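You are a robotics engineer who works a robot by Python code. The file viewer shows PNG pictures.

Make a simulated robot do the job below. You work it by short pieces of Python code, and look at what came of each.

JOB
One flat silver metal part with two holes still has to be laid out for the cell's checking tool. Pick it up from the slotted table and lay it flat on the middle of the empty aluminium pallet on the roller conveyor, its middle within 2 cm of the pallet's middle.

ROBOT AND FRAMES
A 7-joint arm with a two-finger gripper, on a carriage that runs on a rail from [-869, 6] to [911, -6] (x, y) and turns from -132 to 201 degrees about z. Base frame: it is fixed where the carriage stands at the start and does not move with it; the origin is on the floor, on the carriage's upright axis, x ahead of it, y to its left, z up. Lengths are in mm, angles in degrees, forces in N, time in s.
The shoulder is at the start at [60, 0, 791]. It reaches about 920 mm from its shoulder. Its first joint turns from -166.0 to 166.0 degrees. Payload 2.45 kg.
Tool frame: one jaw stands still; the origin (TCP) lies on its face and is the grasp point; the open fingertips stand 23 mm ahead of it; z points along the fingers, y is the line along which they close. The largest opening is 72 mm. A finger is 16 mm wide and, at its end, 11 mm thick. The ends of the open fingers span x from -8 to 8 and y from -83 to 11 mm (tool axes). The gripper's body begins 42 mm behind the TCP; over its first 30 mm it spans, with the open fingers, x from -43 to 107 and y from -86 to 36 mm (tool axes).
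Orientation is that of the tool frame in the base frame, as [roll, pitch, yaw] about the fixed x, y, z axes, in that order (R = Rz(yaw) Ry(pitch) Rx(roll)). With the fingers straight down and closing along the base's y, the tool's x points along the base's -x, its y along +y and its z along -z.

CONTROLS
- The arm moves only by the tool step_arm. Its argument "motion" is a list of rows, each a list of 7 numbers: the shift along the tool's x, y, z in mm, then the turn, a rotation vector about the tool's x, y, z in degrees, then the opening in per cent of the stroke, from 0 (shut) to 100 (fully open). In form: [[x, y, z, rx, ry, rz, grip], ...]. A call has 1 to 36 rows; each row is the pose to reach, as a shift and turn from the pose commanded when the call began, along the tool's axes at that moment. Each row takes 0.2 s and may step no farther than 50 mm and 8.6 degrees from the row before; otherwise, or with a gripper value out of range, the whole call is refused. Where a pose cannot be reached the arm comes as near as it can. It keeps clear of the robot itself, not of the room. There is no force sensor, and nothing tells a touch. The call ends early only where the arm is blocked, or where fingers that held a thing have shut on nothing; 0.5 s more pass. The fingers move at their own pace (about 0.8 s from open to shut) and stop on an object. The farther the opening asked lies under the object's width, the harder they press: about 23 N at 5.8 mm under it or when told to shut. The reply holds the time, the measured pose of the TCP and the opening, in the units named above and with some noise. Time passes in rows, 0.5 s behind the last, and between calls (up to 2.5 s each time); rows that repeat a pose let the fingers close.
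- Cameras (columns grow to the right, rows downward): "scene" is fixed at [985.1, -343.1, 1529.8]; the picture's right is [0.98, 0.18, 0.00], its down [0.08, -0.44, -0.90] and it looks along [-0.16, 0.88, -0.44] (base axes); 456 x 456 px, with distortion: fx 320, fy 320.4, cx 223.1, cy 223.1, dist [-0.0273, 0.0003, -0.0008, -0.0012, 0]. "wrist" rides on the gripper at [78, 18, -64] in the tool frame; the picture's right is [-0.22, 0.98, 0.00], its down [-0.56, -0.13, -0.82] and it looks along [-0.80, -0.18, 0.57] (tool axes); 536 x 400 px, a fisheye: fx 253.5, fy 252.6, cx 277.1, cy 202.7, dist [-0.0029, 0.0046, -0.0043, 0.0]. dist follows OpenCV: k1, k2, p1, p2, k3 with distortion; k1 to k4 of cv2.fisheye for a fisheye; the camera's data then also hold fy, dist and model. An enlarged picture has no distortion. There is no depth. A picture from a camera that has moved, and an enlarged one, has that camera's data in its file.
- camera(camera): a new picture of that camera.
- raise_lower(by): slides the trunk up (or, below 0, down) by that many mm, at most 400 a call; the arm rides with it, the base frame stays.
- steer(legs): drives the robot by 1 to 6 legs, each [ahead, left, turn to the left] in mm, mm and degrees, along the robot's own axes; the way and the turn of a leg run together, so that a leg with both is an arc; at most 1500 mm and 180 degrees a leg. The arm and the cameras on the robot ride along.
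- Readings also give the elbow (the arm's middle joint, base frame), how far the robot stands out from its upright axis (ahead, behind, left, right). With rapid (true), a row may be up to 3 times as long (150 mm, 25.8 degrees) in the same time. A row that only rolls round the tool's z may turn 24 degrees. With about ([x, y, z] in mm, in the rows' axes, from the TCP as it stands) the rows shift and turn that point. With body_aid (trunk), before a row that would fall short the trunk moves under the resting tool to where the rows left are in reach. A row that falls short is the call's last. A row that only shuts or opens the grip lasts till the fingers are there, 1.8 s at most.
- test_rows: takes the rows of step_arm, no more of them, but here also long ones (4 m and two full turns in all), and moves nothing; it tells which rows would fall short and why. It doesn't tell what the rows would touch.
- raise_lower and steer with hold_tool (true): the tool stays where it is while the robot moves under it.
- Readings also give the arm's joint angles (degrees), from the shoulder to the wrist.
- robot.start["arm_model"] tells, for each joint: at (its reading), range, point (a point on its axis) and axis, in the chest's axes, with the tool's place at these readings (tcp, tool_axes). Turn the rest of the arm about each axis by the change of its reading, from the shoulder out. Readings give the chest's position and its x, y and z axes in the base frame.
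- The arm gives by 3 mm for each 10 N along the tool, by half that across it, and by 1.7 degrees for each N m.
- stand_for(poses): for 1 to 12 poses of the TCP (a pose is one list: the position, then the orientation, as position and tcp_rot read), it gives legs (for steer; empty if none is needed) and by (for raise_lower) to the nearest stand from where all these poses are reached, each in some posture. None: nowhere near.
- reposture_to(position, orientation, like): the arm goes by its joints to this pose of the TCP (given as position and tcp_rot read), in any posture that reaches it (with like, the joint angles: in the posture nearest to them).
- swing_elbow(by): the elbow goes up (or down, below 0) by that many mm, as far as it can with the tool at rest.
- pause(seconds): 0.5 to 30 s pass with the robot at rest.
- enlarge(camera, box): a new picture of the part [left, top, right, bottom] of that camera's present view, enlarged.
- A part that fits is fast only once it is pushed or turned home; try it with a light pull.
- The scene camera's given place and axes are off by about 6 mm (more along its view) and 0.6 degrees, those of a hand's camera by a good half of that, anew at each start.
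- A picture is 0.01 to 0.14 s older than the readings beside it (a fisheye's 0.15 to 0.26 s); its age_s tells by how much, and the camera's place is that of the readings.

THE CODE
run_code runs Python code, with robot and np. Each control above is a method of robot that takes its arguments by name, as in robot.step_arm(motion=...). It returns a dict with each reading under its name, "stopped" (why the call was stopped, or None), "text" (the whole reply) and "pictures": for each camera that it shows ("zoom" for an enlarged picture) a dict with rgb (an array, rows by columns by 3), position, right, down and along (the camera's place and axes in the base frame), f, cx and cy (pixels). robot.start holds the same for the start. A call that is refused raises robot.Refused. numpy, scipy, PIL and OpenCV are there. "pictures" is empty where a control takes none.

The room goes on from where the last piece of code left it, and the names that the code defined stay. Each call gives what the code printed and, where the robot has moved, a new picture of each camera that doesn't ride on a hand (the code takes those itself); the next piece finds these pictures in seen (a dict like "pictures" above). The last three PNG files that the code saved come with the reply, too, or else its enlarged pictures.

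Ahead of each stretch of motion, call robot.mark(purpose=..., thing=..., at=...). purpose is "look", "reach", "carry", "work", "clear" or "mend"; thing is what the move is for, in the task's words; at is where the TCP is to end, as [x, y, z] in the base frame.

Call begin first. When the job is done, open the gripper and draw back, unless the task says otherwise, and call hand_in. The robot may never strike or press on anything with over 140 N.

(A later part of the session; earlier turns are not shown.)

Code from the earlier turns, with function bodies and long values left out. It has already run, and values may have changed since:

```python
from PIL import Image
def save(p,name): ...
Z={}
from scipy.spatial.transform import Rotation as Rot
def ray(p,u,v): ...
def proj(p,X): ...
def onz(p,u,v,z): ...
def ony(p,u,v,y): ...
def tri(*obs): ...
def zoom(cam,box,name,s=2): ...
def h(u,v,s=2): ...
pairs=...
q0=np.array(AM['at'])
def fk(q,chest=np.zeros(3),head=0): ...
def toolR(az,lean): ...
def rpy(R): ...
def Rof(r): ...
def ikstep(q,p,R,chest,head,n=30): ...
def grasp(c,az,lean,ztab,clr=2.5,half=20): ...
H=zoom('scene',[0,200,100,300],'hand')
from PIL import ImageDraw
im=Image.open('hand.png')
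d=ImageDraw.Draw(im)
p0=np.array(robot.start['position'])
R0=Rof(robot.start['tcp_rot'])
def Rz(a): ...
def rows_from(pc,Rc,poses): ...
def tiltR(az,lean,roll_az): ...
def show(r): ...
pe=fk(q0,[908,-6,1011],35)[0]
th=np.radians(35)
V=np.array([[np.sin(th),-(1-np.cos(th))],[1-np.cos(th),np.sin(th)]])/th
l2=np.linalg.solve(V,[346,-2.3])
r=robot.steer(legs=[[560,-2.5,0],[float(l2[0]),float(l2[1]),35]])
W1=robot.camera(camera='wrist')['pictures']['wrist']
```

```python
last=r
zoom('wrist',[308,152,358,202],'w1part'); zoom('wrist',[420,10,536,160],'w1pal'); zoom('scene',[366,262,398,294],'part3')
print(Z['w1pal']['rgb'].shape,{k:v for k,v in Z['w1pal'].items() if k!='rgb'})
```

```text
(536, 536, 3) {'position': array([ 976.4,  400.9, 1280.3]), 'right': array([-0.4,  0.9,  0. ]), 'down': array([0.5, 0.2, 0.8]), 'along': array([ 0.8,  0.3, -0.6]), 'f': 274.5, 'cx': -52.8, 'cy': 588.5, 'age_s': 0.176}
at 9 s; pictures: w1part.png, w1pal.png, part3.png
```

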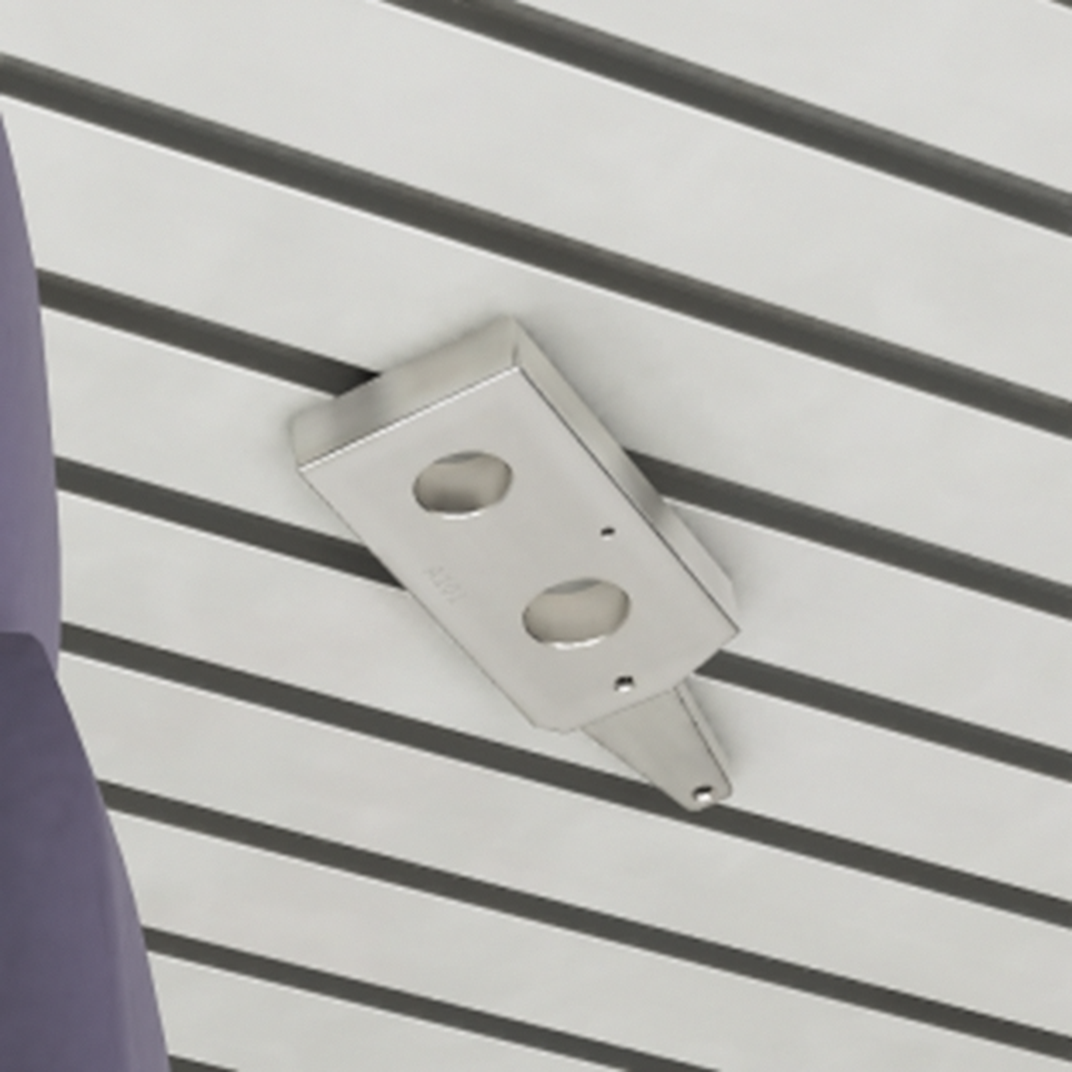

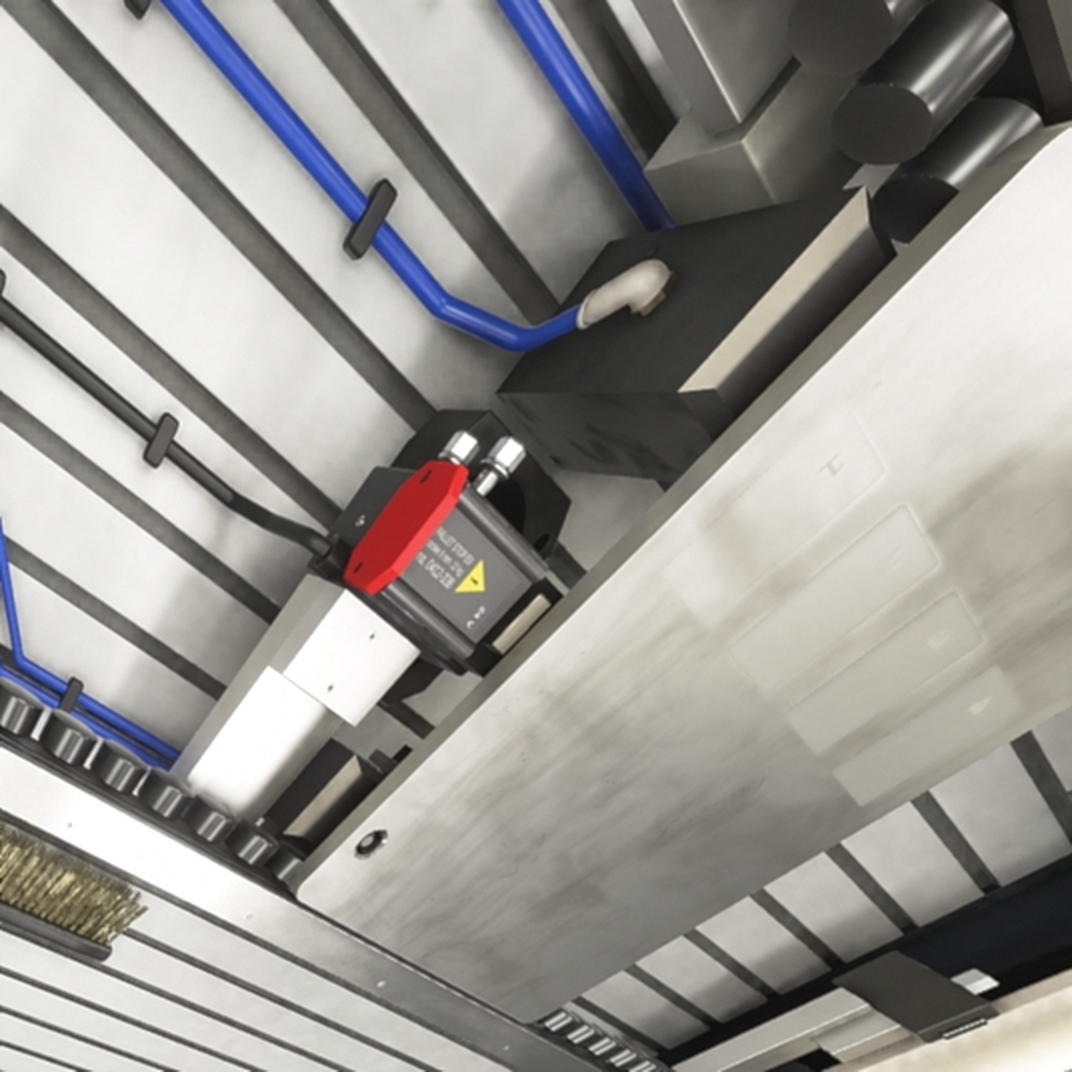

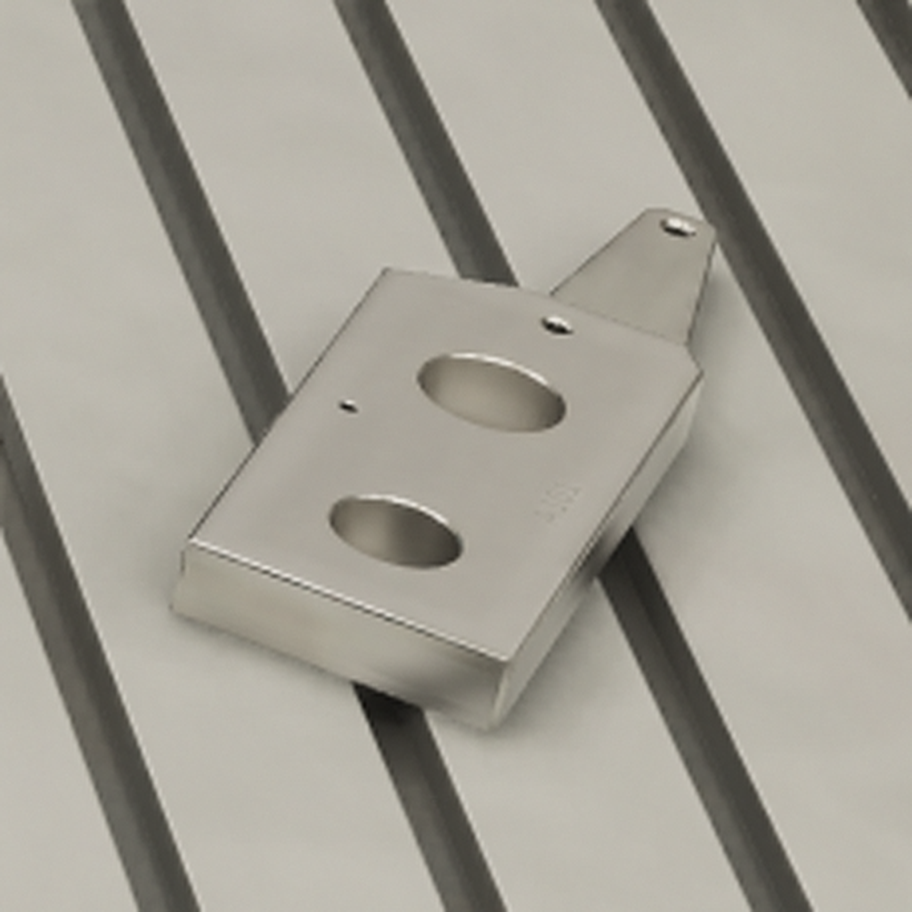

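```python
OBS={}
def add(name,pic,u,v,s=2): OBS.setdefault(name,{})[pic]=h(u,v,s)
for k,(w,s) in {'NL':((518,364),(189,543)),'NR':((299,468),(508,661)),'FL':((739,631),(386,268)),'FR':((533,725),(702,371)),'h1':((463,484),(396,531)),'h2':((577,612),(492,392)),'s1':((608,532),(348,406)),'s2':((624,684),(556,325)),'s3':((703,795),(677,227))}.items():
    add(k,'w1part',*w); add(k,'part3',*s)
add('bush','w1pal',371,843); add('bush','pal',318,295,1)
add('tri','w1pal',473,580); add('tri','pal',207,339,1)
add('blk','w1pal',679,391); add('blk','pal',136,329,1)
add('blk2','w1pal',864,187); add('blk2','pal',86,324,1)
for k,(w,s) in pairs.items(): add(k,'wa',*w); add(k,'sb',*s)
def T(k): return tri(*[(Z[p],*uv) for p,uv in OBS[k].items()])
for k in OBS: X,e=T(k); print(k,X,np.array(e))
for k in ['NL','NR','FL','FR','h1','h2']: print(k,onz(Z['w1part'],*OBS[k]['w1part'],812))
```

```text
NL [1374.7  728.5  802.7] [7.3 7.3]
NR [1409.2  705.6  805.1] [7.4 7.4]
FL [1418.   802.9  803.6] [8.2 8.2]
FR [1453.9  781.4  805.6] [8.2 8.2]
h1 [1402.4  734.5  804.4] [7.6 7.6]
h2 [1424.2  772.   804.3] [7.9 7.9]
s1 [1403.8  765.3  803.9] [7.9 7.9]
s2 [1437.4  790.7  804.9] [8.4 8.4]
s3 [1464.2  827.1  800.8] [8.9 8.9]
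bush [1011.6  733.4  917. ] [0.8 0.8]
tri [922.1 671.4 902.5] [2. 2.]
blk [860.1 691.7 894.4] [3.7 3.7]
blk2 [818.2 689.6 896.6] [4. 4.]
corner_top [658.1 393.5 799.2] [4.1 4.1]
corner_bot [658.5 392.5 774.3] [5.1 5.1]
screw_up [788.9 387.7 925.6] [6.2 6.2]
screw_lo [788.8 387.5 897.5] [6.2 6.2]
plate_top [772.5 389.3 941.8] [6.9 6.9]
clip [938.  429.6 810.1] [6.4 6.4]
fit1 [845.9 377.3 770.2] [6.3 6.3]
blackfit [937.8 376.  771.2] [6.8 6.8]
hinge [740.9 370.4 614. ] [5.1 5.1]
NL [1375.9  727.7  812. ]
NR [1412.4  706.7  812. ]
FL [1420.6  803.5  812. ]
FR [1458.4  783.8  812. ]
h1 [1405.2  735.3  812. ]
h2 [1427.2  773.1  812. ]
at 9 s; pictures: none, as the robot has not moved
```

```python
from scipy.optimize import least_squares
def iswrist(n): return n.startswith('w')
def corr(p,x,extra=None):
    p=dict(p); C=np.column_stack([p['right'],p['down'],p['along']]); U,_,Vt=np.linalg.svd(C); C=U@Vt
    p['position']=p['position']+C@x[:3]; C=C@Rot.from_rotvec(np.radians(x[3:6])).as_matrix()
    if extra is not None:
        p['position']=p['position']+extra[:3]; C=Rot.from_rotvec(np.radians(extra[3:6])).as_matrix()@C
    p['right'],p['down'],p['along']=C.T; return p
KNOWN=[]  # (pic,uv,world point,sigma mm)
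def BA(verbose=True):
    names=[k for k in OBS if len(OBS[k])>1]; X0=np.array([T(k)[0] for k in names])
    st=sorted({p[:2] if p[1].isdigit() else 'w0' for k in OBS for p in OBS[k] if iswrist(p)})
    n0=12+6*len(st)
    def cam(n,x):
        if iswrist(n):
            s=n[:2] if n[1].isdigit() else 'w0'
            return corr(Z[n],x[6:12],x[12+6*st.index(s):18+6*st.index(s)] if s in st else None)
        return corr(Z[n],x[:6])
    def res(x):
        cs={n:cam(n,x) for n in {p for k in names for p in OBS[k]}|{k[0] for k in KNOWN}}
        e=[x[:6]/[4,4,7,.4,.4,.4],x[6:12]/[2.3,2.3,3.5,.25,.25,.25],x[12:n0]/np.tile([.7,.7,.7,.06,.06,.06],len(st))]
        X=x[n0:].reshape(-1,3)
        for k,Xk in zip(names,X):
            for p,uv in OBS[k].items():
                o,d=ray(cs[p],*uv); v=Xk-o; e.append(np.cross(v/np.linalg.norm(v),d)/max(.0007,.8/Z[p]['f']))
        for p,uv,Xk,sg in KNOWN:
            o,d=ray(cs[p],*uv); e.append(np.cross(Xk-o,d)/sg)
        return np.concatenate(e)
    s=least_squares(res,np.r_[np.zeros(n0),X0.ravel()]); sd=np.sqrt(np.diag(np.linalg.inv(s.jac.T@s.jac)))
    X=dict(zip(names,s.x[n0:].reshape(-1,3)))
    if verbose:
        print('cost',s.cost,'scene',np.round(s.x[:6],2).tolist(),'wrist',np.round(s.x[6:12],2).tolist())
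        for k,d in zip(names,sd[n0:].reshape(-1,3)): print(k,X[k],d)
    return X,(lambda n:cam(n,s.x))
X,CAM=BA()
c=np.mean([X[k] for k in ('NL','NR','FL','FR')],0); print(c)
pc=np.array(last['position']); Rc=Rof(last['tcp_rot'])
for lean in (42,45,48):
  for extra in (0,10,20):
    e=np.array([np.cos(np.radians(59.5)),np.sin(np.radians(59.5)),0])
    g,Rg=grasp(c+e*extra,59.5,lean,c[2]-12); pre=g-Rg[:,2]*30+[0,0,60]
    poses=[(pc+(pre-pc)*s,tiltR(59.5,lean*s,215+(59.5-215)*s),100) for s in np.linspace(0,1,13)[1:]]+[(g,Rg,100)]
    w=g-181.6*Rg[:,2]
    print(lean,extra,np.linalg.norm(w-[943,28,1012]),robot.test_rows(motion=rows_from(pc,Rc,poses))['text'])
```

```text
cost 6.435849256737696 scene [-0.06, -4.17, -5.17, 0.39, -0.1, -0.25] wrist [0.39, -1.19, 2.05, 0.29, -0.05, 0.08]
NL [1364.   718.4  820. ] [5.6 4.2 4.9]
NR [1398.9  697.5  820.6] [5.7 4.1 4.8]
FL [1406.3  790.9  821. ] [6.1 4.9 5.2]
FR [1442.7  771.6  821.3] [6.2 4.8 5.1]
h1 [1391.6  725.   820.9] [5.7 4.3 4.9]
h2 [1412.9  761.6  820.8] [6.  4.6 5.1]
s1 [1392.6  754.6  821. ] [5.8 4.5 5. ]
s2 [1426.1  780.1  821.4] [6.2 4.8 5.2]
s3 [1452.5  815.9  817.3] [6.5 5.2 5.4]
bush [1008.1  701.2  949.7] [3.5 5.6 5. ]
tri [923.5 652.2 927.9] [3.2 4.8 4.8]
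blk [863.6 674.8 917.2] [3.1 5.2 5. ]
blk2 [822.  676.  916.4] [3.1 5.2 4.9]
corner_top [654.1 395.3 802. ] [3.4 2.5 3.1]
corner_bot [654.6 394.8 777.5] [3.4 2.5 3.2]
screw_up [786.  390.5 926.8] [3.1 2.6 3. ]
screw_lo [785.8 390.4 898.9] [3.2 2.6 3. ]
plate_top [769.6 392.1 943.3] [3.1 2.5 3. ]
clip [936.  433.2 811. ] [3.4 2.9 3.5]
fit1 [843.  380.8 771.4] [3.4 2.8 3.3]
blackfit [935.6 379.8 771.7] [3.4 3.  3.5]
hinge [737.3 373.7 616.7] [3.7 2.9 3.6]
[1403.   744.6  820.7]
42 0 717.2386560824214 every row is in reach
42 10 727.1939760926841 every row is in reach
42 20 737.1505056310119 every row is in reach
45 0 709.9717239332999 every row is in reach
45 10 719.919606181132 every row is in reach
45 20 729.8689128488558 every row is in reach
48 0 703.2146002273836 every row is in reach
48 10 713.1533473769125 every row is in reach
48 20 723.0937835279954 every row is in reach
at 9 s; pictures: scene
```

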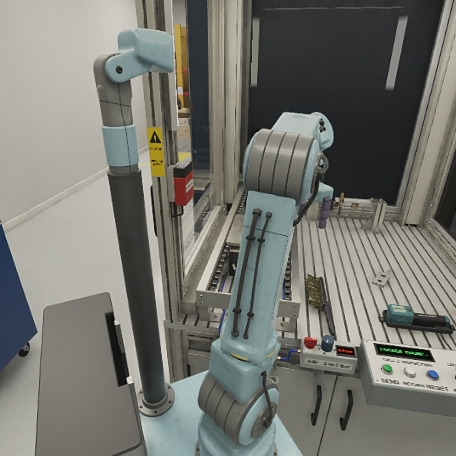

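```python
LEAN=44; AZ=59.5
def ease(n,a=.2):
    t=(np.arange(n)+.5)/n; v=np.minimum(1,np.minimum(t,1-t)/a); s=np.cumsum(v); return s/s[-1]
def chk(pc,Rc,poses):
    P=[pc]+[p[0] for p in poses]; Rr=[Rc]+[p[1] for p in poses]
    return max(np.linalg.norm(P[i+1]-P[i]) for i in range(len(poses))),max(np.degrees(Rot.from_matrix(Rr[i].T@Rr[i+1]).magnitude()) for i in range(len(poses)))
cmd=[pc,Rc]
def go(poses):
    global last,cmd
    rows=rows_from(cmd[0],cmd[1],poses); t=robot.test_rows(motion=rows)['text']; print(chk(cmd[0],cmd[1],poses),t)
    assert 'every row' in t
    last=robot.step_arm(motion=rows); cmd=[poses[-1][0],poses[-1][1]]; show(last)
    print('err',np.array(last['position'])-cmd[0],np.degrees(Rot.from_matrix(Rof(last['tcp_rot'])@cmd[1].T).as_rotvec()))
g,Rg=grasp(c,AZ,LEAN,808,half=25); pre=g-Rg[:,2]*40+[0,0,80]
robot.mark(purpose='reach',thing='flat silver metal part with two holes',at=[float(v) for v in g])
go([(pc+(pre-pc)*s+np.array([0,0,40])*np.sin(np.pi*s),tiltR(AZ,LEAN*s,214.9+(AZ-214.9)*s),100) for s in ease(25,.16)])
W2=robot.camera(camera='wrist')['pictures']['wrist']; Z['w2']=W2; Image.fromarray(W2['rgb']).resize((1072,800),Image.LANCZOS).save('w2.png')
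print([proj(W2,X[k]) for k in ('NL','NR','FL','FR','s3')])
```

```text
(np.float64(28.1446791163111), np.float64(7.690508331712888)) every row is in reach
{'stopped': None, 'position': [1403.3, 694.4, 942.1], 'tcp_rot': [-179.8, -43.8, 59.6], 'grip_width': 72.1, 'joint angles': [-21.2, 61.0, -3.3, 54.2, 9.8, 25.1, 156.9], 'elbow': [1155.2, 338.8, 1174.5], 'robot x, y, heading': [897.5, -6.2, 34.9], 'chest position': [894.2, -6.6, 1012.4]}
err [1.  0.2 0.7] [-0.1  0.2  0.2]
[array([247.2, 175.6]), array([291.5, 169.5]), array([232.8,  86.7]), array([276.5,  75.3]), array([255.6,  39.3])]
at 14 s; pictures: scene, w2.png
```

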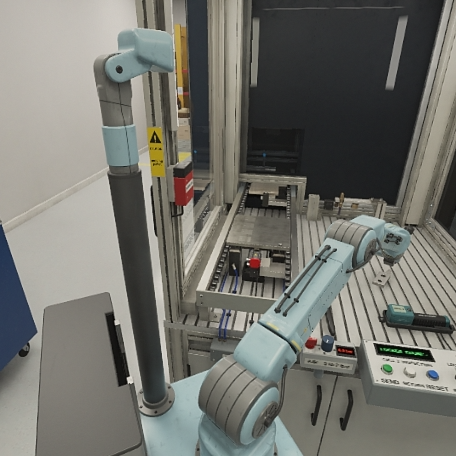

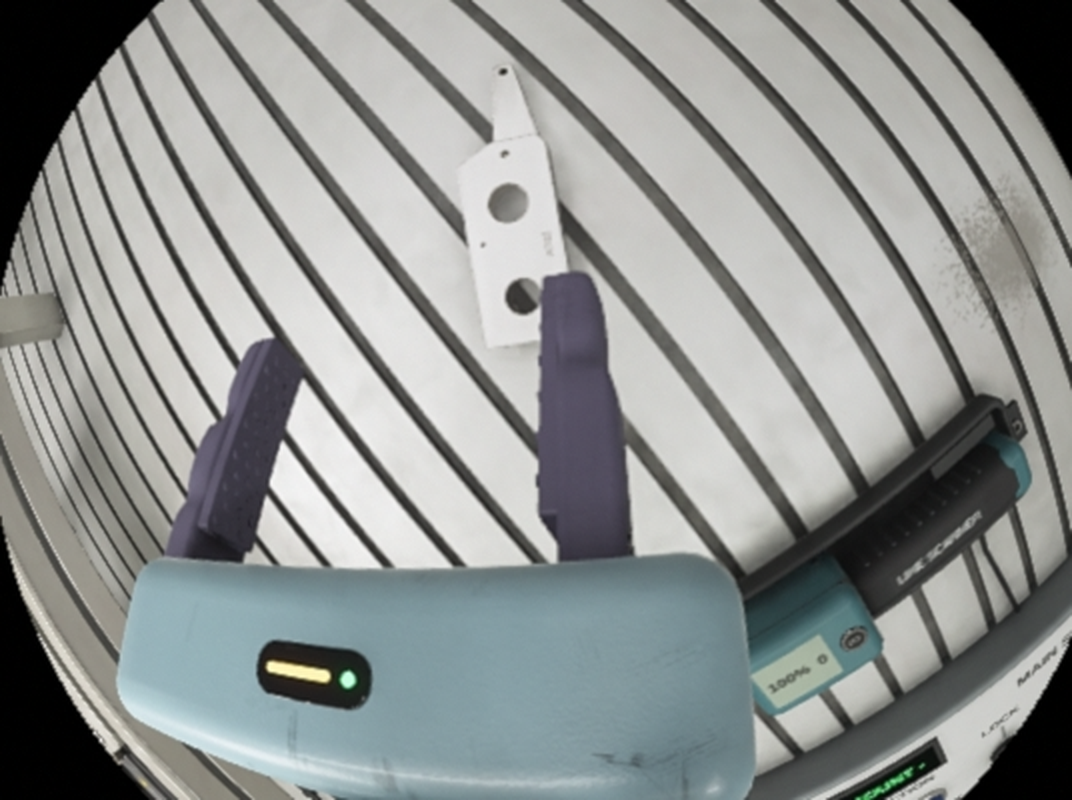

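```python
zoom('wrist',[175,20,345,190],'w2part')
p2=np.array(last['position']); R2=Rof(last['tcp_rot'])
def overlay(name,cam,pts,s=2,col='red'):
    im=Image.open(name+'.png').convert('RGB'); d=ImageDraw.Draw(im)
    for q in pts:
        uv=(proj(cam,q)+.5)*s-.5; d.ellipse([uv[0]-2,uv[1]-2,uv[0]+2,uv[1]+2],fill=col)
    im.save(name+'.png')
tips=[(x,y,23) for x in (-8,8) for y in (0,11,-72.1,-83.1)]
zoom('wrist',[90,90,330,290],'w2f'); overlay('w2f',Z['w2f'],[p2+R2@t for t in tips]); overlay('w2f',CAM('w2f'),[p2+R2@t for t in tips],col='lime')
zoom('scene',[350,225,420,295],'s2f'); overlay('s2f',Z['s2f'],[p2+R2@t for t in tips]); overlay('s2f',CAM('s2f'),[p2+R2@t for t in tips],col='lime')
```

```text
at 14 s; pictures: w2part.png, w2f.png, s2f.png
```

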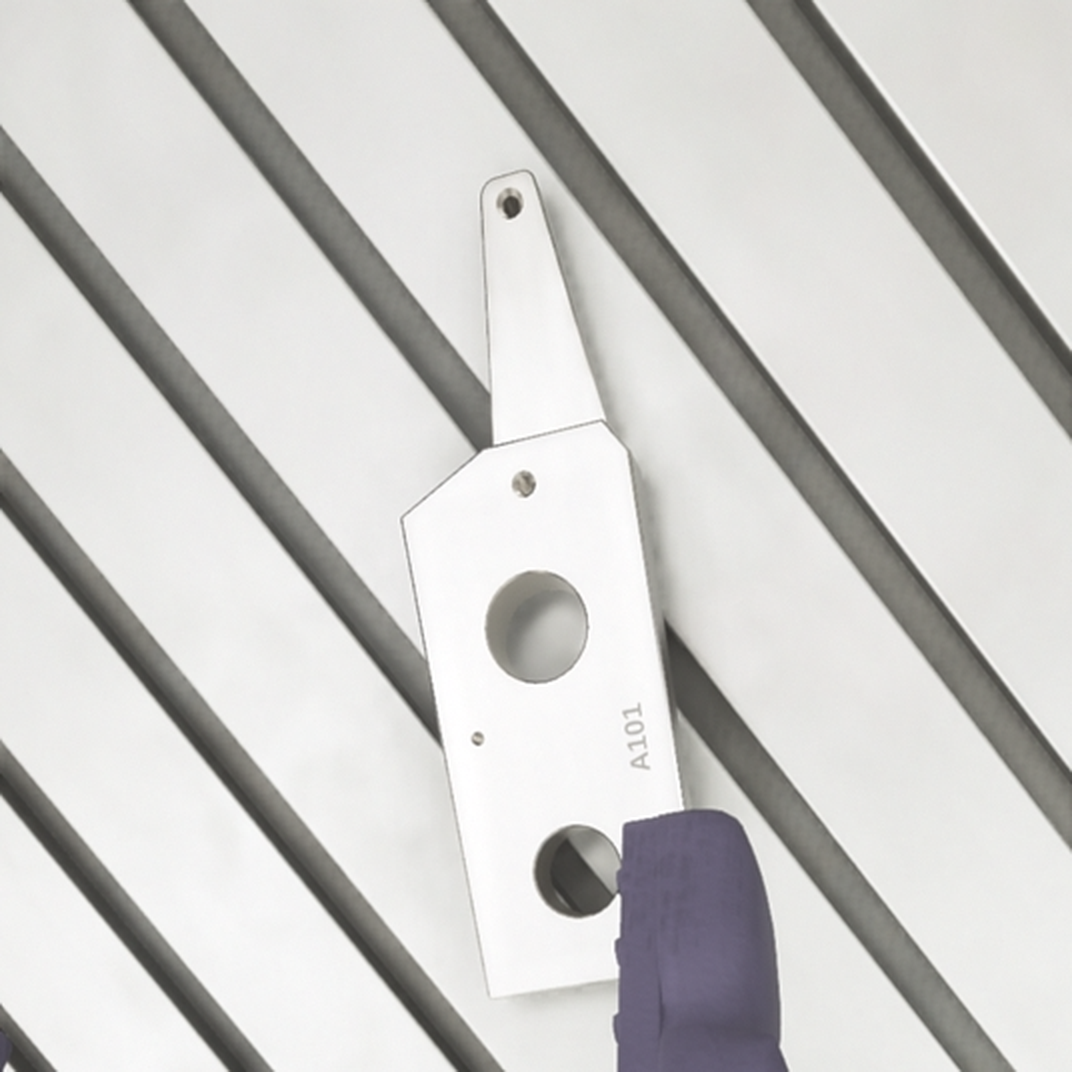

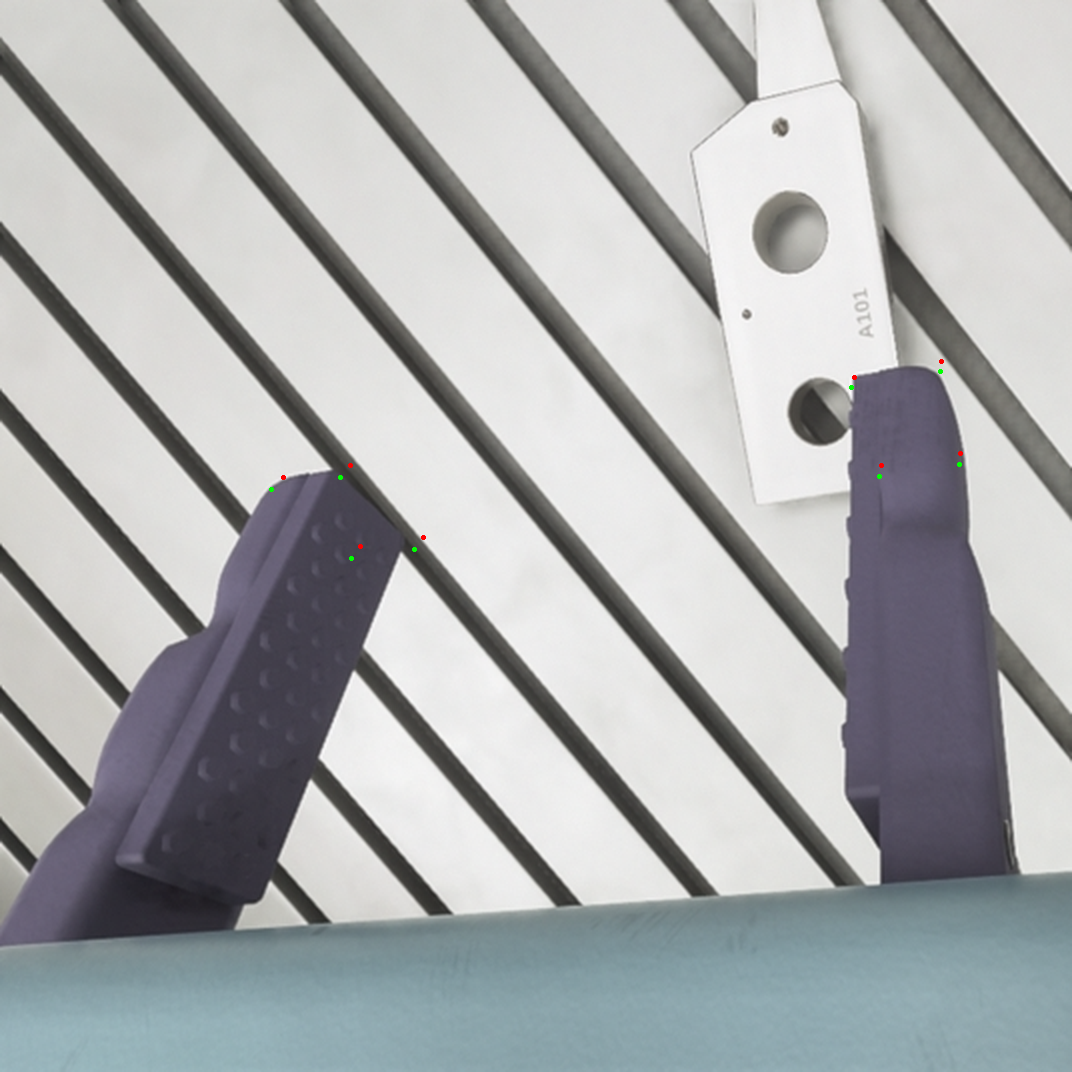

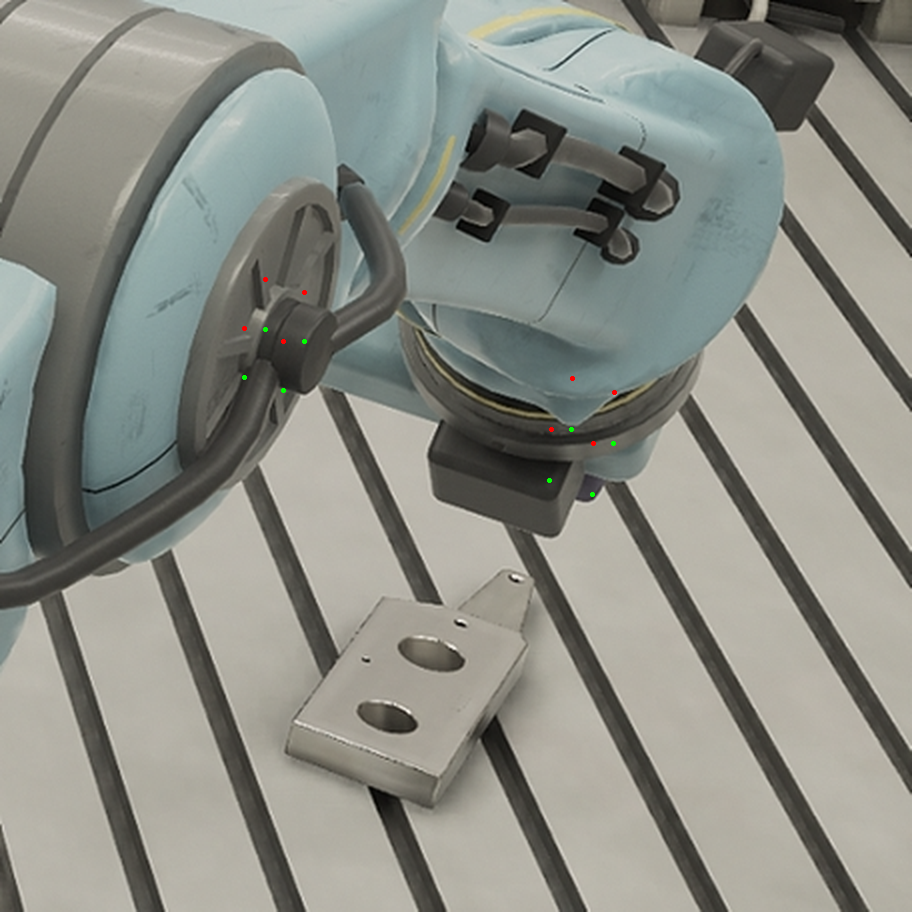

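```python
for k,uv in {'NL':(489,998),'FL':(401,518),'FR':(628,452),'h1':(579,871),'h2':(537,626),'s1':(477,738),'s2':(524,484),'s3':(509,203)}.items(): add(k,'w2part',*uv)
add('tabL','w2part',480,180); add('tabR','w2part',534,167)
KNOWN[:]=[('w2f',h(853,376),p2+R2@[8,0,23],.7),('w2f',h(335,469),p2+R2@[8,-72.1,23],1.5),('w2f',h(406,538),p2+R2@[-8,-72.1,23],1.5),('s2f',h(596,502),p2+R2@[-8,11,23],2),('hand',h(451,827),p0+R0@[0,0,23],1.5)]
X,CAM=BA()
for a,b in [('NL','FL'),('NR','FR'),('h1','h2'),('NL','NR')]:
    d=X[b]-X[a]; print(a,b,np.linalg.norm(d),np.degrees(np.arctan2(d[1],d[0])))
def onvert(cam,uv,P):
    o,d=ray(cam,*uv); t=(P[:2]-o[:2])@d[:2]/(d[:2]@d[:2]); return o+t*d
print('bottom',onvert(CAM('part3'),h(172,608),X['NL']),onvert(CAM('part3'),h(490,728),X['NR']),onvert(CAM('w1part'),h(510,316),X['NL']),onvert(CAM('w1part'),h(291,420),X['NR']))
print('tab',[onz(CAM('w2part'),*OBS[k]['w2part'],X['s3'][2]) for k in ('tabL','tabR')])
PC=np.array([onz(CAM('pal'),*q,X['bush'][2]) for q in [(72,281),(367,308),(366,177),(118,158)]]); print(PC,PC.mean(0))
```

```text
cost 8.44976205091987 scene [0.29, -4.29, -5.23, 0.51, -0.13, -0.28] wrist [0.3, -0.01, 2.24, 0.26, 0.15, 0.14]
NL [1363.5  721.3  821.8] [0.6 0.7 1.6]
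NR [1399.   700.8  821.8] [1.5 1.4 2.3]
FL [1406.4  794.7  822.2] [0.6 1.1 1.9]
FR [1443.1  775.6  822.2] [0.7 1.1 2.1]
h1 [1391.8  728.2  822.1] [0.5 0.7 1.7]
h2 [1413.2  765.2  821.9] [0.6 0.9 1.9]
s1 [1392.6  757.9  822.3] [0.6 0.8 1.8]
s2 [1426.4  783.9  822.4] [0.6 1.1 2.1]
s3 [1452.8  820.1  818.4] [0.8 1.6 2.3]
bush [1007.6  702.3  952.1] [1.  4.7 3.4]
tri [923.1 653.3 930.3] [1.1 3.9 3.1]
blk [863.3 675.7 919.6] [1.3 4.3 3.3]
blk2 [821.7 676.9 918.9] [1.4 4.3 3.2]
corner_top [654.  396.2 804.1] [1.3 1.1 1.5]
corner_bot [654.5 395.7 779.7] [1.3 1.1 1.5]
screw_up [785.8 391.3 928.7] [1.3 1.3 1.4]
screw_lo [785.6 391.3 900.8] [1.3 1.3 1.5]
plate_top [769.4 392.9 945.1] [1.3 1.3 1.4]
clip [935.7 434.5 813.1] [1.3 1.6 1.8]
fit1 [842.8 382.1 773.5] [1.3 1.3 1.7]
blackfit [935.4 381.3 773.8] [1.4 1.5 1.9]
hinge [737.3 375.2 619.2] [1.4 1.3 2. ]
NL FL 85.00298086081982 59.66665771941991
NR FR 86.87743538558422 59.47299866770162
h1 h2 42.69834583098463 59.971722466289634
NL NR 41.00303243295602 -30.04717165422124
bottom [1363.8  721.2  810.8] [1399.1  700.7  811.1] [1363.4  721.3  811. ] [1399.1  700.6  810.7]
tab [array([1451.4,  826.1,  818.4]), array([1459.3,  821.1,  818.4])]
[[ 807.7  687.8  952.1]
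 [1046.4  688.4  952.1]
 [1046.9  940.   952.1]
 [ 808.9  938.9  952.1]] [927.5 813.8 952.1]
at 14 s; pictures: none, as the robot has not moved
```

```python
AZ=59.7; LEAN=45; ZT=810.8
e=np.array([np.cos(np.radians(AZ)),np.sin(np.radians(AZ)),0]); N0=(X['NL']+X['NR'])/2
gc=N0+e*55
g,Rg=grasp(gc,AZ,LEAN,ZT,clr=2.0,half=20.5+3.5)
def bez(P,s):
    P=[np.array(p,float) for p in P]
    while len(P)>1: P=[a+(b-a)*s for a,b in zip(P[:-1],P[1:])]
    return P[0]
def sl(Ra,Rb,s): return Ra@Rot.from_rotvec(Rot.from_matrix(Ra.T@Rb).as_rotvec()*s).as_matrix()
ss=[.06,.2,.38,.56,.72,.85,.95,1]
robot.mark(purpose='reach',thing='flat silver metal part with two holes',at=[float(v) for v in g])
go([(bez([cmd[0],g+[0,0,40],g],s),sl(cmd[1],Rg,s),100-22*min(1,s/.7)) for s in ss])
p3=np.array(last['position']); R3=Rof(last['tcp_rot'])
zoom('wrist',[110,0,370,260],'w3part'); overlay('w3part',CAM('w3part'),[X[k] for k in ('NL','NR','FL','FR','h1','h2','s1','s2')])
zoom('scene',[350,240,420,310],'s3f')
```

```text
(np.float64(23.85805818473049), np.float64(0.18356461287825906)) every row is in reach
{'stopped': None, 'position': [1423.0, 733.4, 835.4], 'tcp_rot': [-179.9, -44.8, 59.3], 'grip_width': 56.4, 'joint angles': [-21.9, 80.5, -6.9, 30.1, 10.2, 29.3, 158.7], 'elbow': [1168.9, 363.5, 1039.8], 'robot x, y, heading': [897.5, -6.2, 34.9], 'chest position': [894.3, -6.5, 1012.4]}
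err [1.5 1.  0.7] [-0.1  0.2 -0.3]
at 16 s; pictures: scene, w3part.png, s3f.png
```

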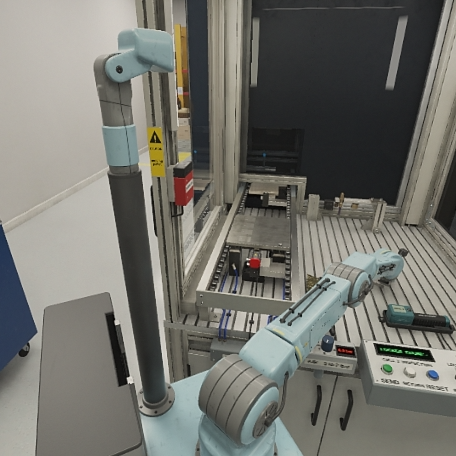

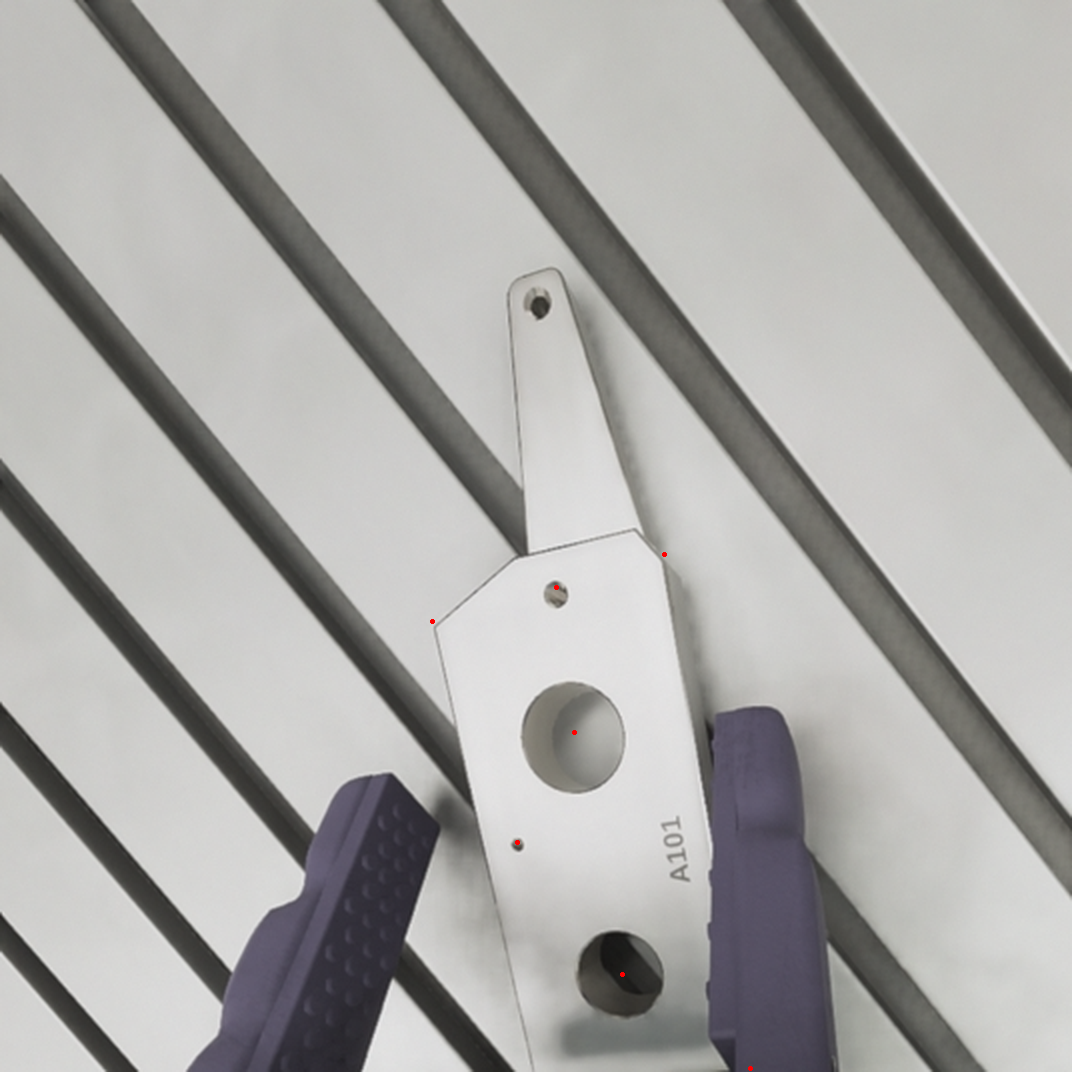

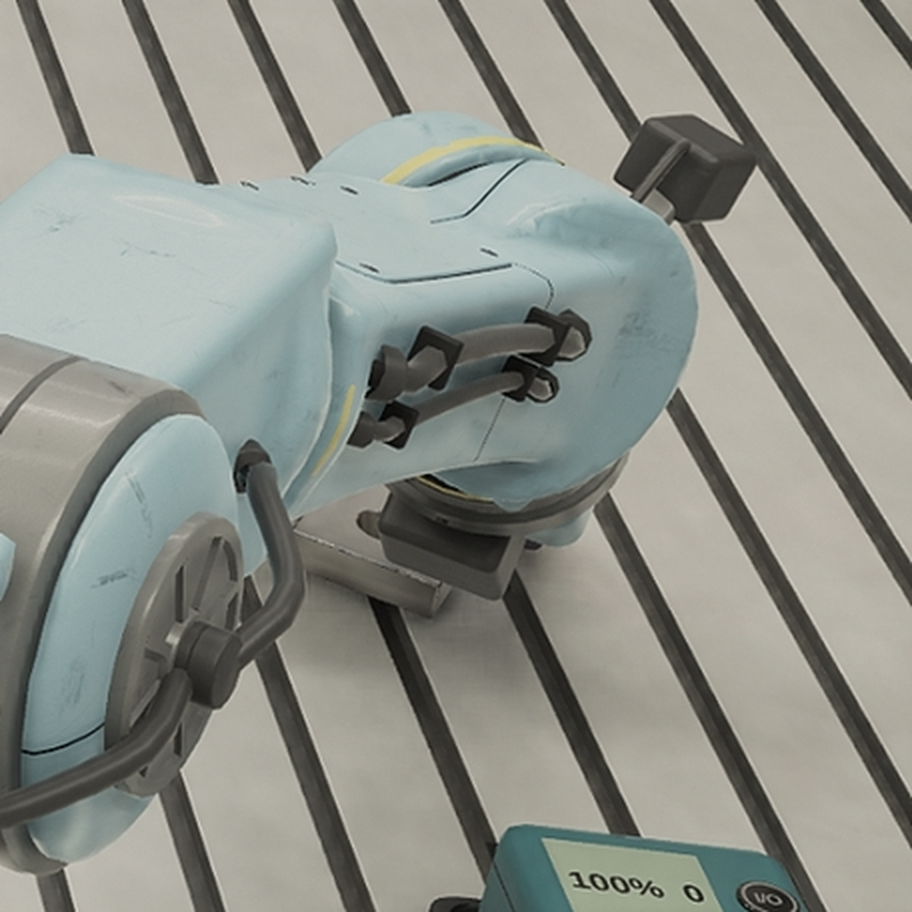

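```python
for k,uv in {'FL':(434,627),'FR':(664,559),'h1':(620,974),'h2':(573,737),'s1':(517,845),'s2':(556,594),'s3':(537,303)}.items(): add(k,'w3part',*uv)
X,CAM=BA()
low=p3+R3@[-8,0,23]; print('low corner',low,'gap',(low-X['NR'])@Rg[:,1],(low-X['FR'])@Rg[:,1])
PC=np.array([onz(CAM('pal'),*q,X['bush'][2]) for q in [(72,281),(367,308),(366,177),(118,158)]]); print(PC,PC.mean(0))
```

```text
cost 10.405821901231068 scene [-0.27, -4.51, -4.93, 0.48, -0.11, -0.25] wrist [0.56, -0.35, 1.86, 0.27, 0.14, 0.09]
NL [1363.2  721.5  821. ] [0.5 0.6 1.4]
NR [1398.8  701.   820.9] [1.5 1.4 2.1]
FL [1406.3  795.2  821.2] [0.6 0.9 1.6]
FR [1443.3  776.2  820.8] [0.6 0.9 1.8]
h1 [1391.6  728.6  821.1] [0.5 0.6 1.5]
h2 [1413.   765.5  821. ] [0.5 0.8 1.6]
s1 [1392.4  758.2  821.4] [0.5 0.7 1.5]
s2 [1426.4  784.3  821.4] [0.6 0.9 1.7]
s3 [1452.9  820.7  817. ] [0.7 1.3 1.9]
bush [1007.2  702.2  951.7] [1.  4.7 3.4]
tri [922.7 652.9 930.1] [1.  3.8 3.1]
blk [862.9 675.2 919.6] [1.2 4.3 3.3]
blk2 [821.4 676.3 918.9] [1.4 4.3 3.2]
corner_top [653.4 396.4 803.7] [1.2 1.1 1.5]
corner_bot [653.9 395.9 779.4] [1.2 1.1 1.5]
screw_up [785.2 391.7 928.2] [1.3 1.3 1.4]
screw_lo [785.  391.6 900.3] [1.3 1.3 1.4]
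plate_top [768.8 393.2 944.7] [1.3 1.3 1.4]
clip [935.2 434.8 812.5] [1.3 1.6 1.8]
fit1 [842.2 382.3 773.1] [1.3 1.3 1.7]
blackfit [934.8 381.5 773.3] [1.3 1.5 1.8]
hinge [736.6 375.2 618.7] [1.3 1.3 2. ]
low corner [1428.3  742.5  813.4] gap 4.592833754825374 4.110426366839578
[[ 807.3  687.9  951.7]
 [1046.   688.3  951.7]
 [1046.6  939.7  951.7]
 [ 808.7  938.9  951.7]] [927.2 813.7 951.7]
at 16 s; pictures: none, as the robot has not moved
```

```python
g2=g-Rg[:,1]*3.6+[0,0,-1.3]
robot.mark(purpose='reach',thing='flat silver metal part with two holes',at=[float(v) for v in g2])
go([(g2,Rg,68),(g2,Rg,0)])
p4=np.array(last['position']); R4=Rof(last['tcp_rot'])
zoom('wrist',[110,0,370,260],'w4part'); overlay('w4part',CAM('w4part'),[X[k] for k in ('NL','NR','FL','FR','h1','h2','s1','s2')])
N0=(X['NL']+X['NR'])/2; mid=N0+e*62; mid[2]=810
mt=R4.T@(mid-p4); Rp=toolR(90,LEAN); pl=PC.mean(0)-Rp@mt; print(mt,pl)
hov=pl+[0,0,40]
carry=[(bez([g2,g2+[-8,-14,170],np.array([1300,740,1080]),hov+[40,0,70],hov],s),toolR(AZ+(90-AZ)*(3*s*s-2*s**3),LEAN),0) for s in ease(24,.25)]
q=np.array(last['joint angles'])
for p_,R_,_ in carry:
    q,ep,er=ikstep(q,p_,R_,last['chest position'],34.9); print(p_,q,round(ep,1),fk(q,last['chest position'],34.9)[2][3])
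print(chk(*cmd,carry),robot.test_rows(motion=rows_from(*cmd,carry+[(pl,Rp,0)]))['text'])
```

```text
(np.float64(3.8275318418009676), np.float64(3.2434508066058093e-15)) every row is in reach
{'stopped': None, 'position': [1419.4, 733.8, 834.2], 'tcp_rot': [-179.8, -44.9, 59.7], 'grip_width': 41.1, 'joint angles': [-22.0, 80.5, -6.5, 30.3, 10.3, 29.1, 158.2], 'elbow': [1170.6, 365.0, 1043.0], 'robot x, y, heading': [897.5, -6.2, 34.9], 'chest position': [894.3, -6.5, 1012.4]}
err [ 1.  -0.4  0.8] [-0.   0.2  0.1]
[ -0.7 -21.6  33.5] [948.8 790.5 975.9]
[1418.2  733.9  836.6] [-22.1  80.1  -6.6  31.   10.4  28.6 158.5] 0.0 [1168.4  366.3 1044.8]
[1417.6  733.2  845.8] [-22.2  78.7  -6.5  32.4  10.4  28.6 158.3] 0.0 [1167.6  365.8 1054.4]
[1416.   732.2  860.8] [-22.2  76.7  -6.3  34.4  10.4  28.6 158. ] 0.0 [1166.   364.8 1069.1]
[1412.5  731.1  880.8] [-22.4  74.   -6.1  36.9  10.3  28.9 157.5] 0.0 [1163.2  362.9 1087.8]
[1405.9  730.4  904.8] [-22.7  70.9  -5.8  39.6  10.1  29.5 156.8] 0.0 [1158.7  360.2 1109.6]
[1394.6  730.4  931.6] [-23.3  67.3  -5.3  42.6   9.8  30.1 155.9] 0.0 [1151.8  356.7 1133.8]
[1378.   731.4  957.8] [-24.1  63.7  -4.7  45.8   9.5  30.7 154.9] 0.0 [1142.5  352.6 1157.8]
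[1357.1  733.5  980.8] [-25.1  60.4  -4.   48.9   9.2  31.  153.9] 0.0 [1131.5  348.6 1179.8]
[1331.9  736.6 1000.8] [-26.5  57.3  -3.3  52.    9.   31.1 153.2] 0.0 [1118.8  344.8 1199.7]
[1302.9  740.6 1017.8] [-28.2  54.4  -2.6  55.    8.7  31.  152.8] 0.0 [1104.6  341.3 1217.4]
[1270.5  745.2 1031.8] [-30.2  51.9  -2.1  57.7   8.5  30.7 152.6] 0.0 [1089.2  338.3 1232.9]
[1235.2  750.5 1042.9] [-32.6  49.7  -1.7  60.3   8.2  30.3 152.8] 0.0 [1072.6  336.2 1245.9]
[1197.8  756.1 1051.1] [-35.3  47.9  -1.6  62.4   7.9  29.8 153.4] 0.0 [1055.2  335.  1256.2]
[1159.1  762.  1056.5] [-38.3  46.5  -1.7  64.2   7.6  29.2 154.3] 0.0 [1037.3  334.8 1263.8]
[1120.   767.9 1059.1] [-41.5  45.7  -1.9  65.5   7.2  28.6 155.5] 0.0 [1019.1  335.8 1268.7]
[1081.7  773.6 1058.8] [-44.9  45.3  -2.4  66.4   6.9  27.9 157. ] 0.0 [1001.1  337.8 1271. ]
[1045.4  778.9 1055.8] [-48.2  45.3  -3.1  66.9   6.5  27.1 158.6] 0.0 [ 983.6  340.6 1270.8]
[1012.4  783.5 1050. ] [-51.2  45.7  -3.8  67.2   6.3  26.2 160.2] 0.0 [ 967.3  344.1 1268.6]
[ 986.3  786.9 1042.2] [-53.7  46.3  -4.5  67.4   6.3  25.2 161.8] 0.0 [ 954.   347.6 1265.2]
[ 968.8  788.9 1034.2] [-55.5  46.9  -5.   67.6   6.4  24.2 162.9] 0.0 [ 944.7  350.4 1261.7]
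[ 958.2  790.  1026.8] [-56.5  47.5  -5.4  68.    6.6  23.2 163.8] 0.0 [ 938.8  352.6 1258.8]
[ 952.3  790.4 1020.9] [-57.2  47.8  -5.6  68.3   6.8  22.4 164.4] 0.0 [ 935.4  354.2 1256.7]
[ 949.6  790.5 1017.2] [-57.4  48.1  -5.6  68.5   6.9  21.8 164.7] 0.0 [ 933.8  355.1 1255.4]
[ 948.8  790.5 1015.9] [-57.5  48.1  -5.7  68.6   7.   21.6 164.8] 0.0 [ 933.3  355.4 1254.9]
(np.float64(39.594157365159106), np.float64(2.514609053497952)) every row is in reach
at 17 s; pictures: scene, w4part.png
```

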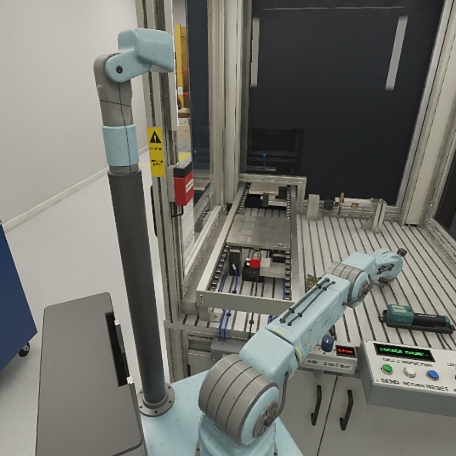

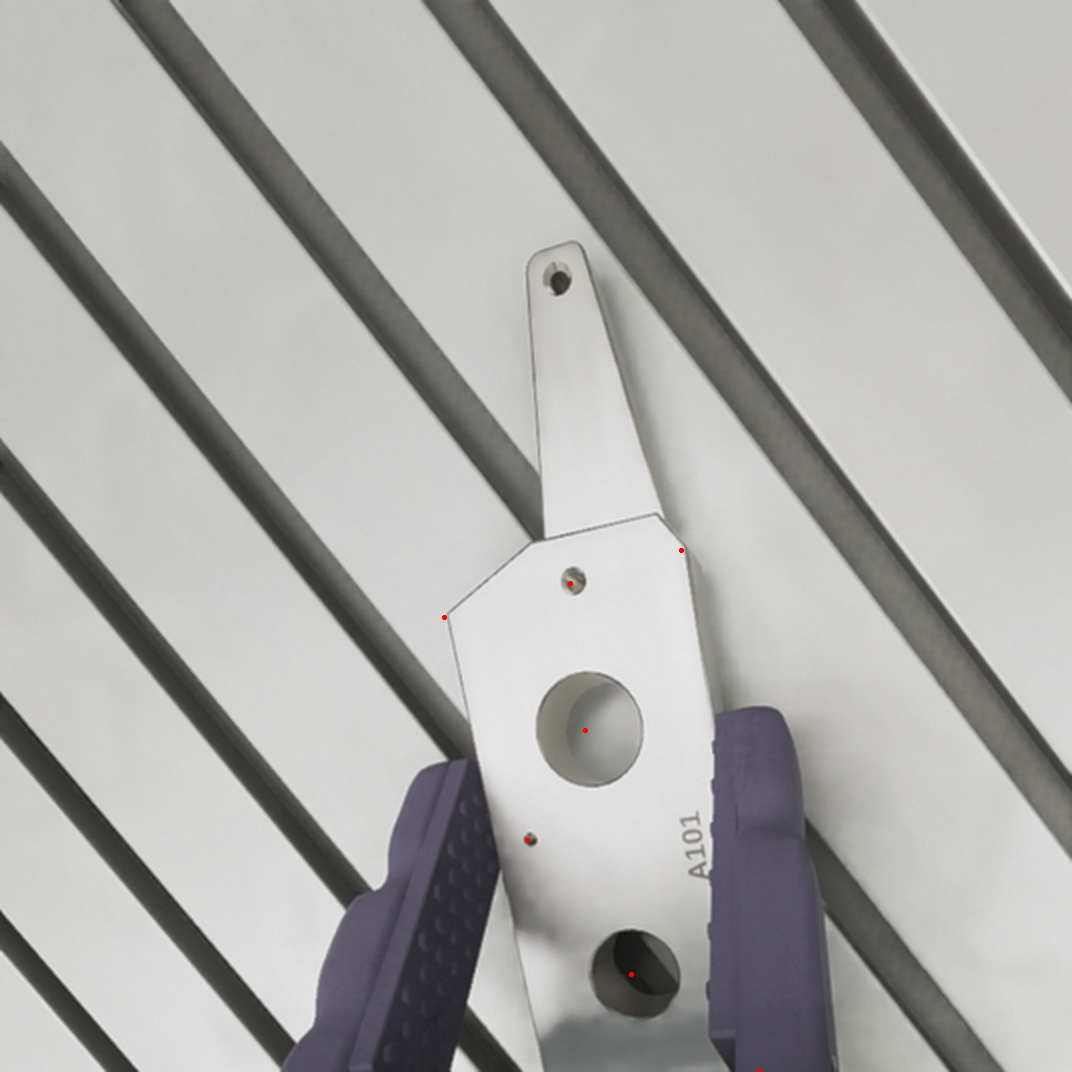

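```python
robot.mark(purpose='carry',thing='flat silver metal part with two holes',at=[float(v) for v in pl])
go(carry)
p5=np.array(last['position']); R5=Rof(last['tcp_rot'])
Z['w5']=robot.camera(camera='wrist')['pictures']['wrist']; Image.fromarray(Z['w5']['rgb']).resize((1072,800),Image.LANCZOS).save('w5.png'); overlay('w5',CAM('w5'),list(PC)+[X['bush'],PC.mean(0)])
zoom('wrist',[110,0,370,260],'w5part')
print([proj(Z['w5'],q) for q in list(PC)+[X['bush']]])
```

```text
(np.float64(39.594157365159106), np.float64(2.514609053497952)) every row is in reach
{'stopped': 'stopped in row 12: the held thing left the tool; the commanded pose is now the measured one', 'position': [1276.7, 745.3, 1030.1], 'tcp_rot': [-179.9, -45.1, 72.2], 'grip_width': 0.0, 'joint angles': [-30.5, 52.5, -3.5, 56.9, 10.7, 31.2, 151.0], 'elbow': [1089.5, 341.0, 1231.7], 'robot x, y, heading': [897.5, -6.2, 34.9], 'chest position': [894.3, -6.6, 1012.4]}
err [327.9 -45.2  14.2] [  0.1   0.1 -17.7]
[array([ 61.8, 332.9]), array([129.7, 315.7]), array([ 48.9, 125.4]), array([  4.6, 205.7]), array([107.1, 310.9])]
at 20 s; pictures: scene, w5.png, w5part.png
```

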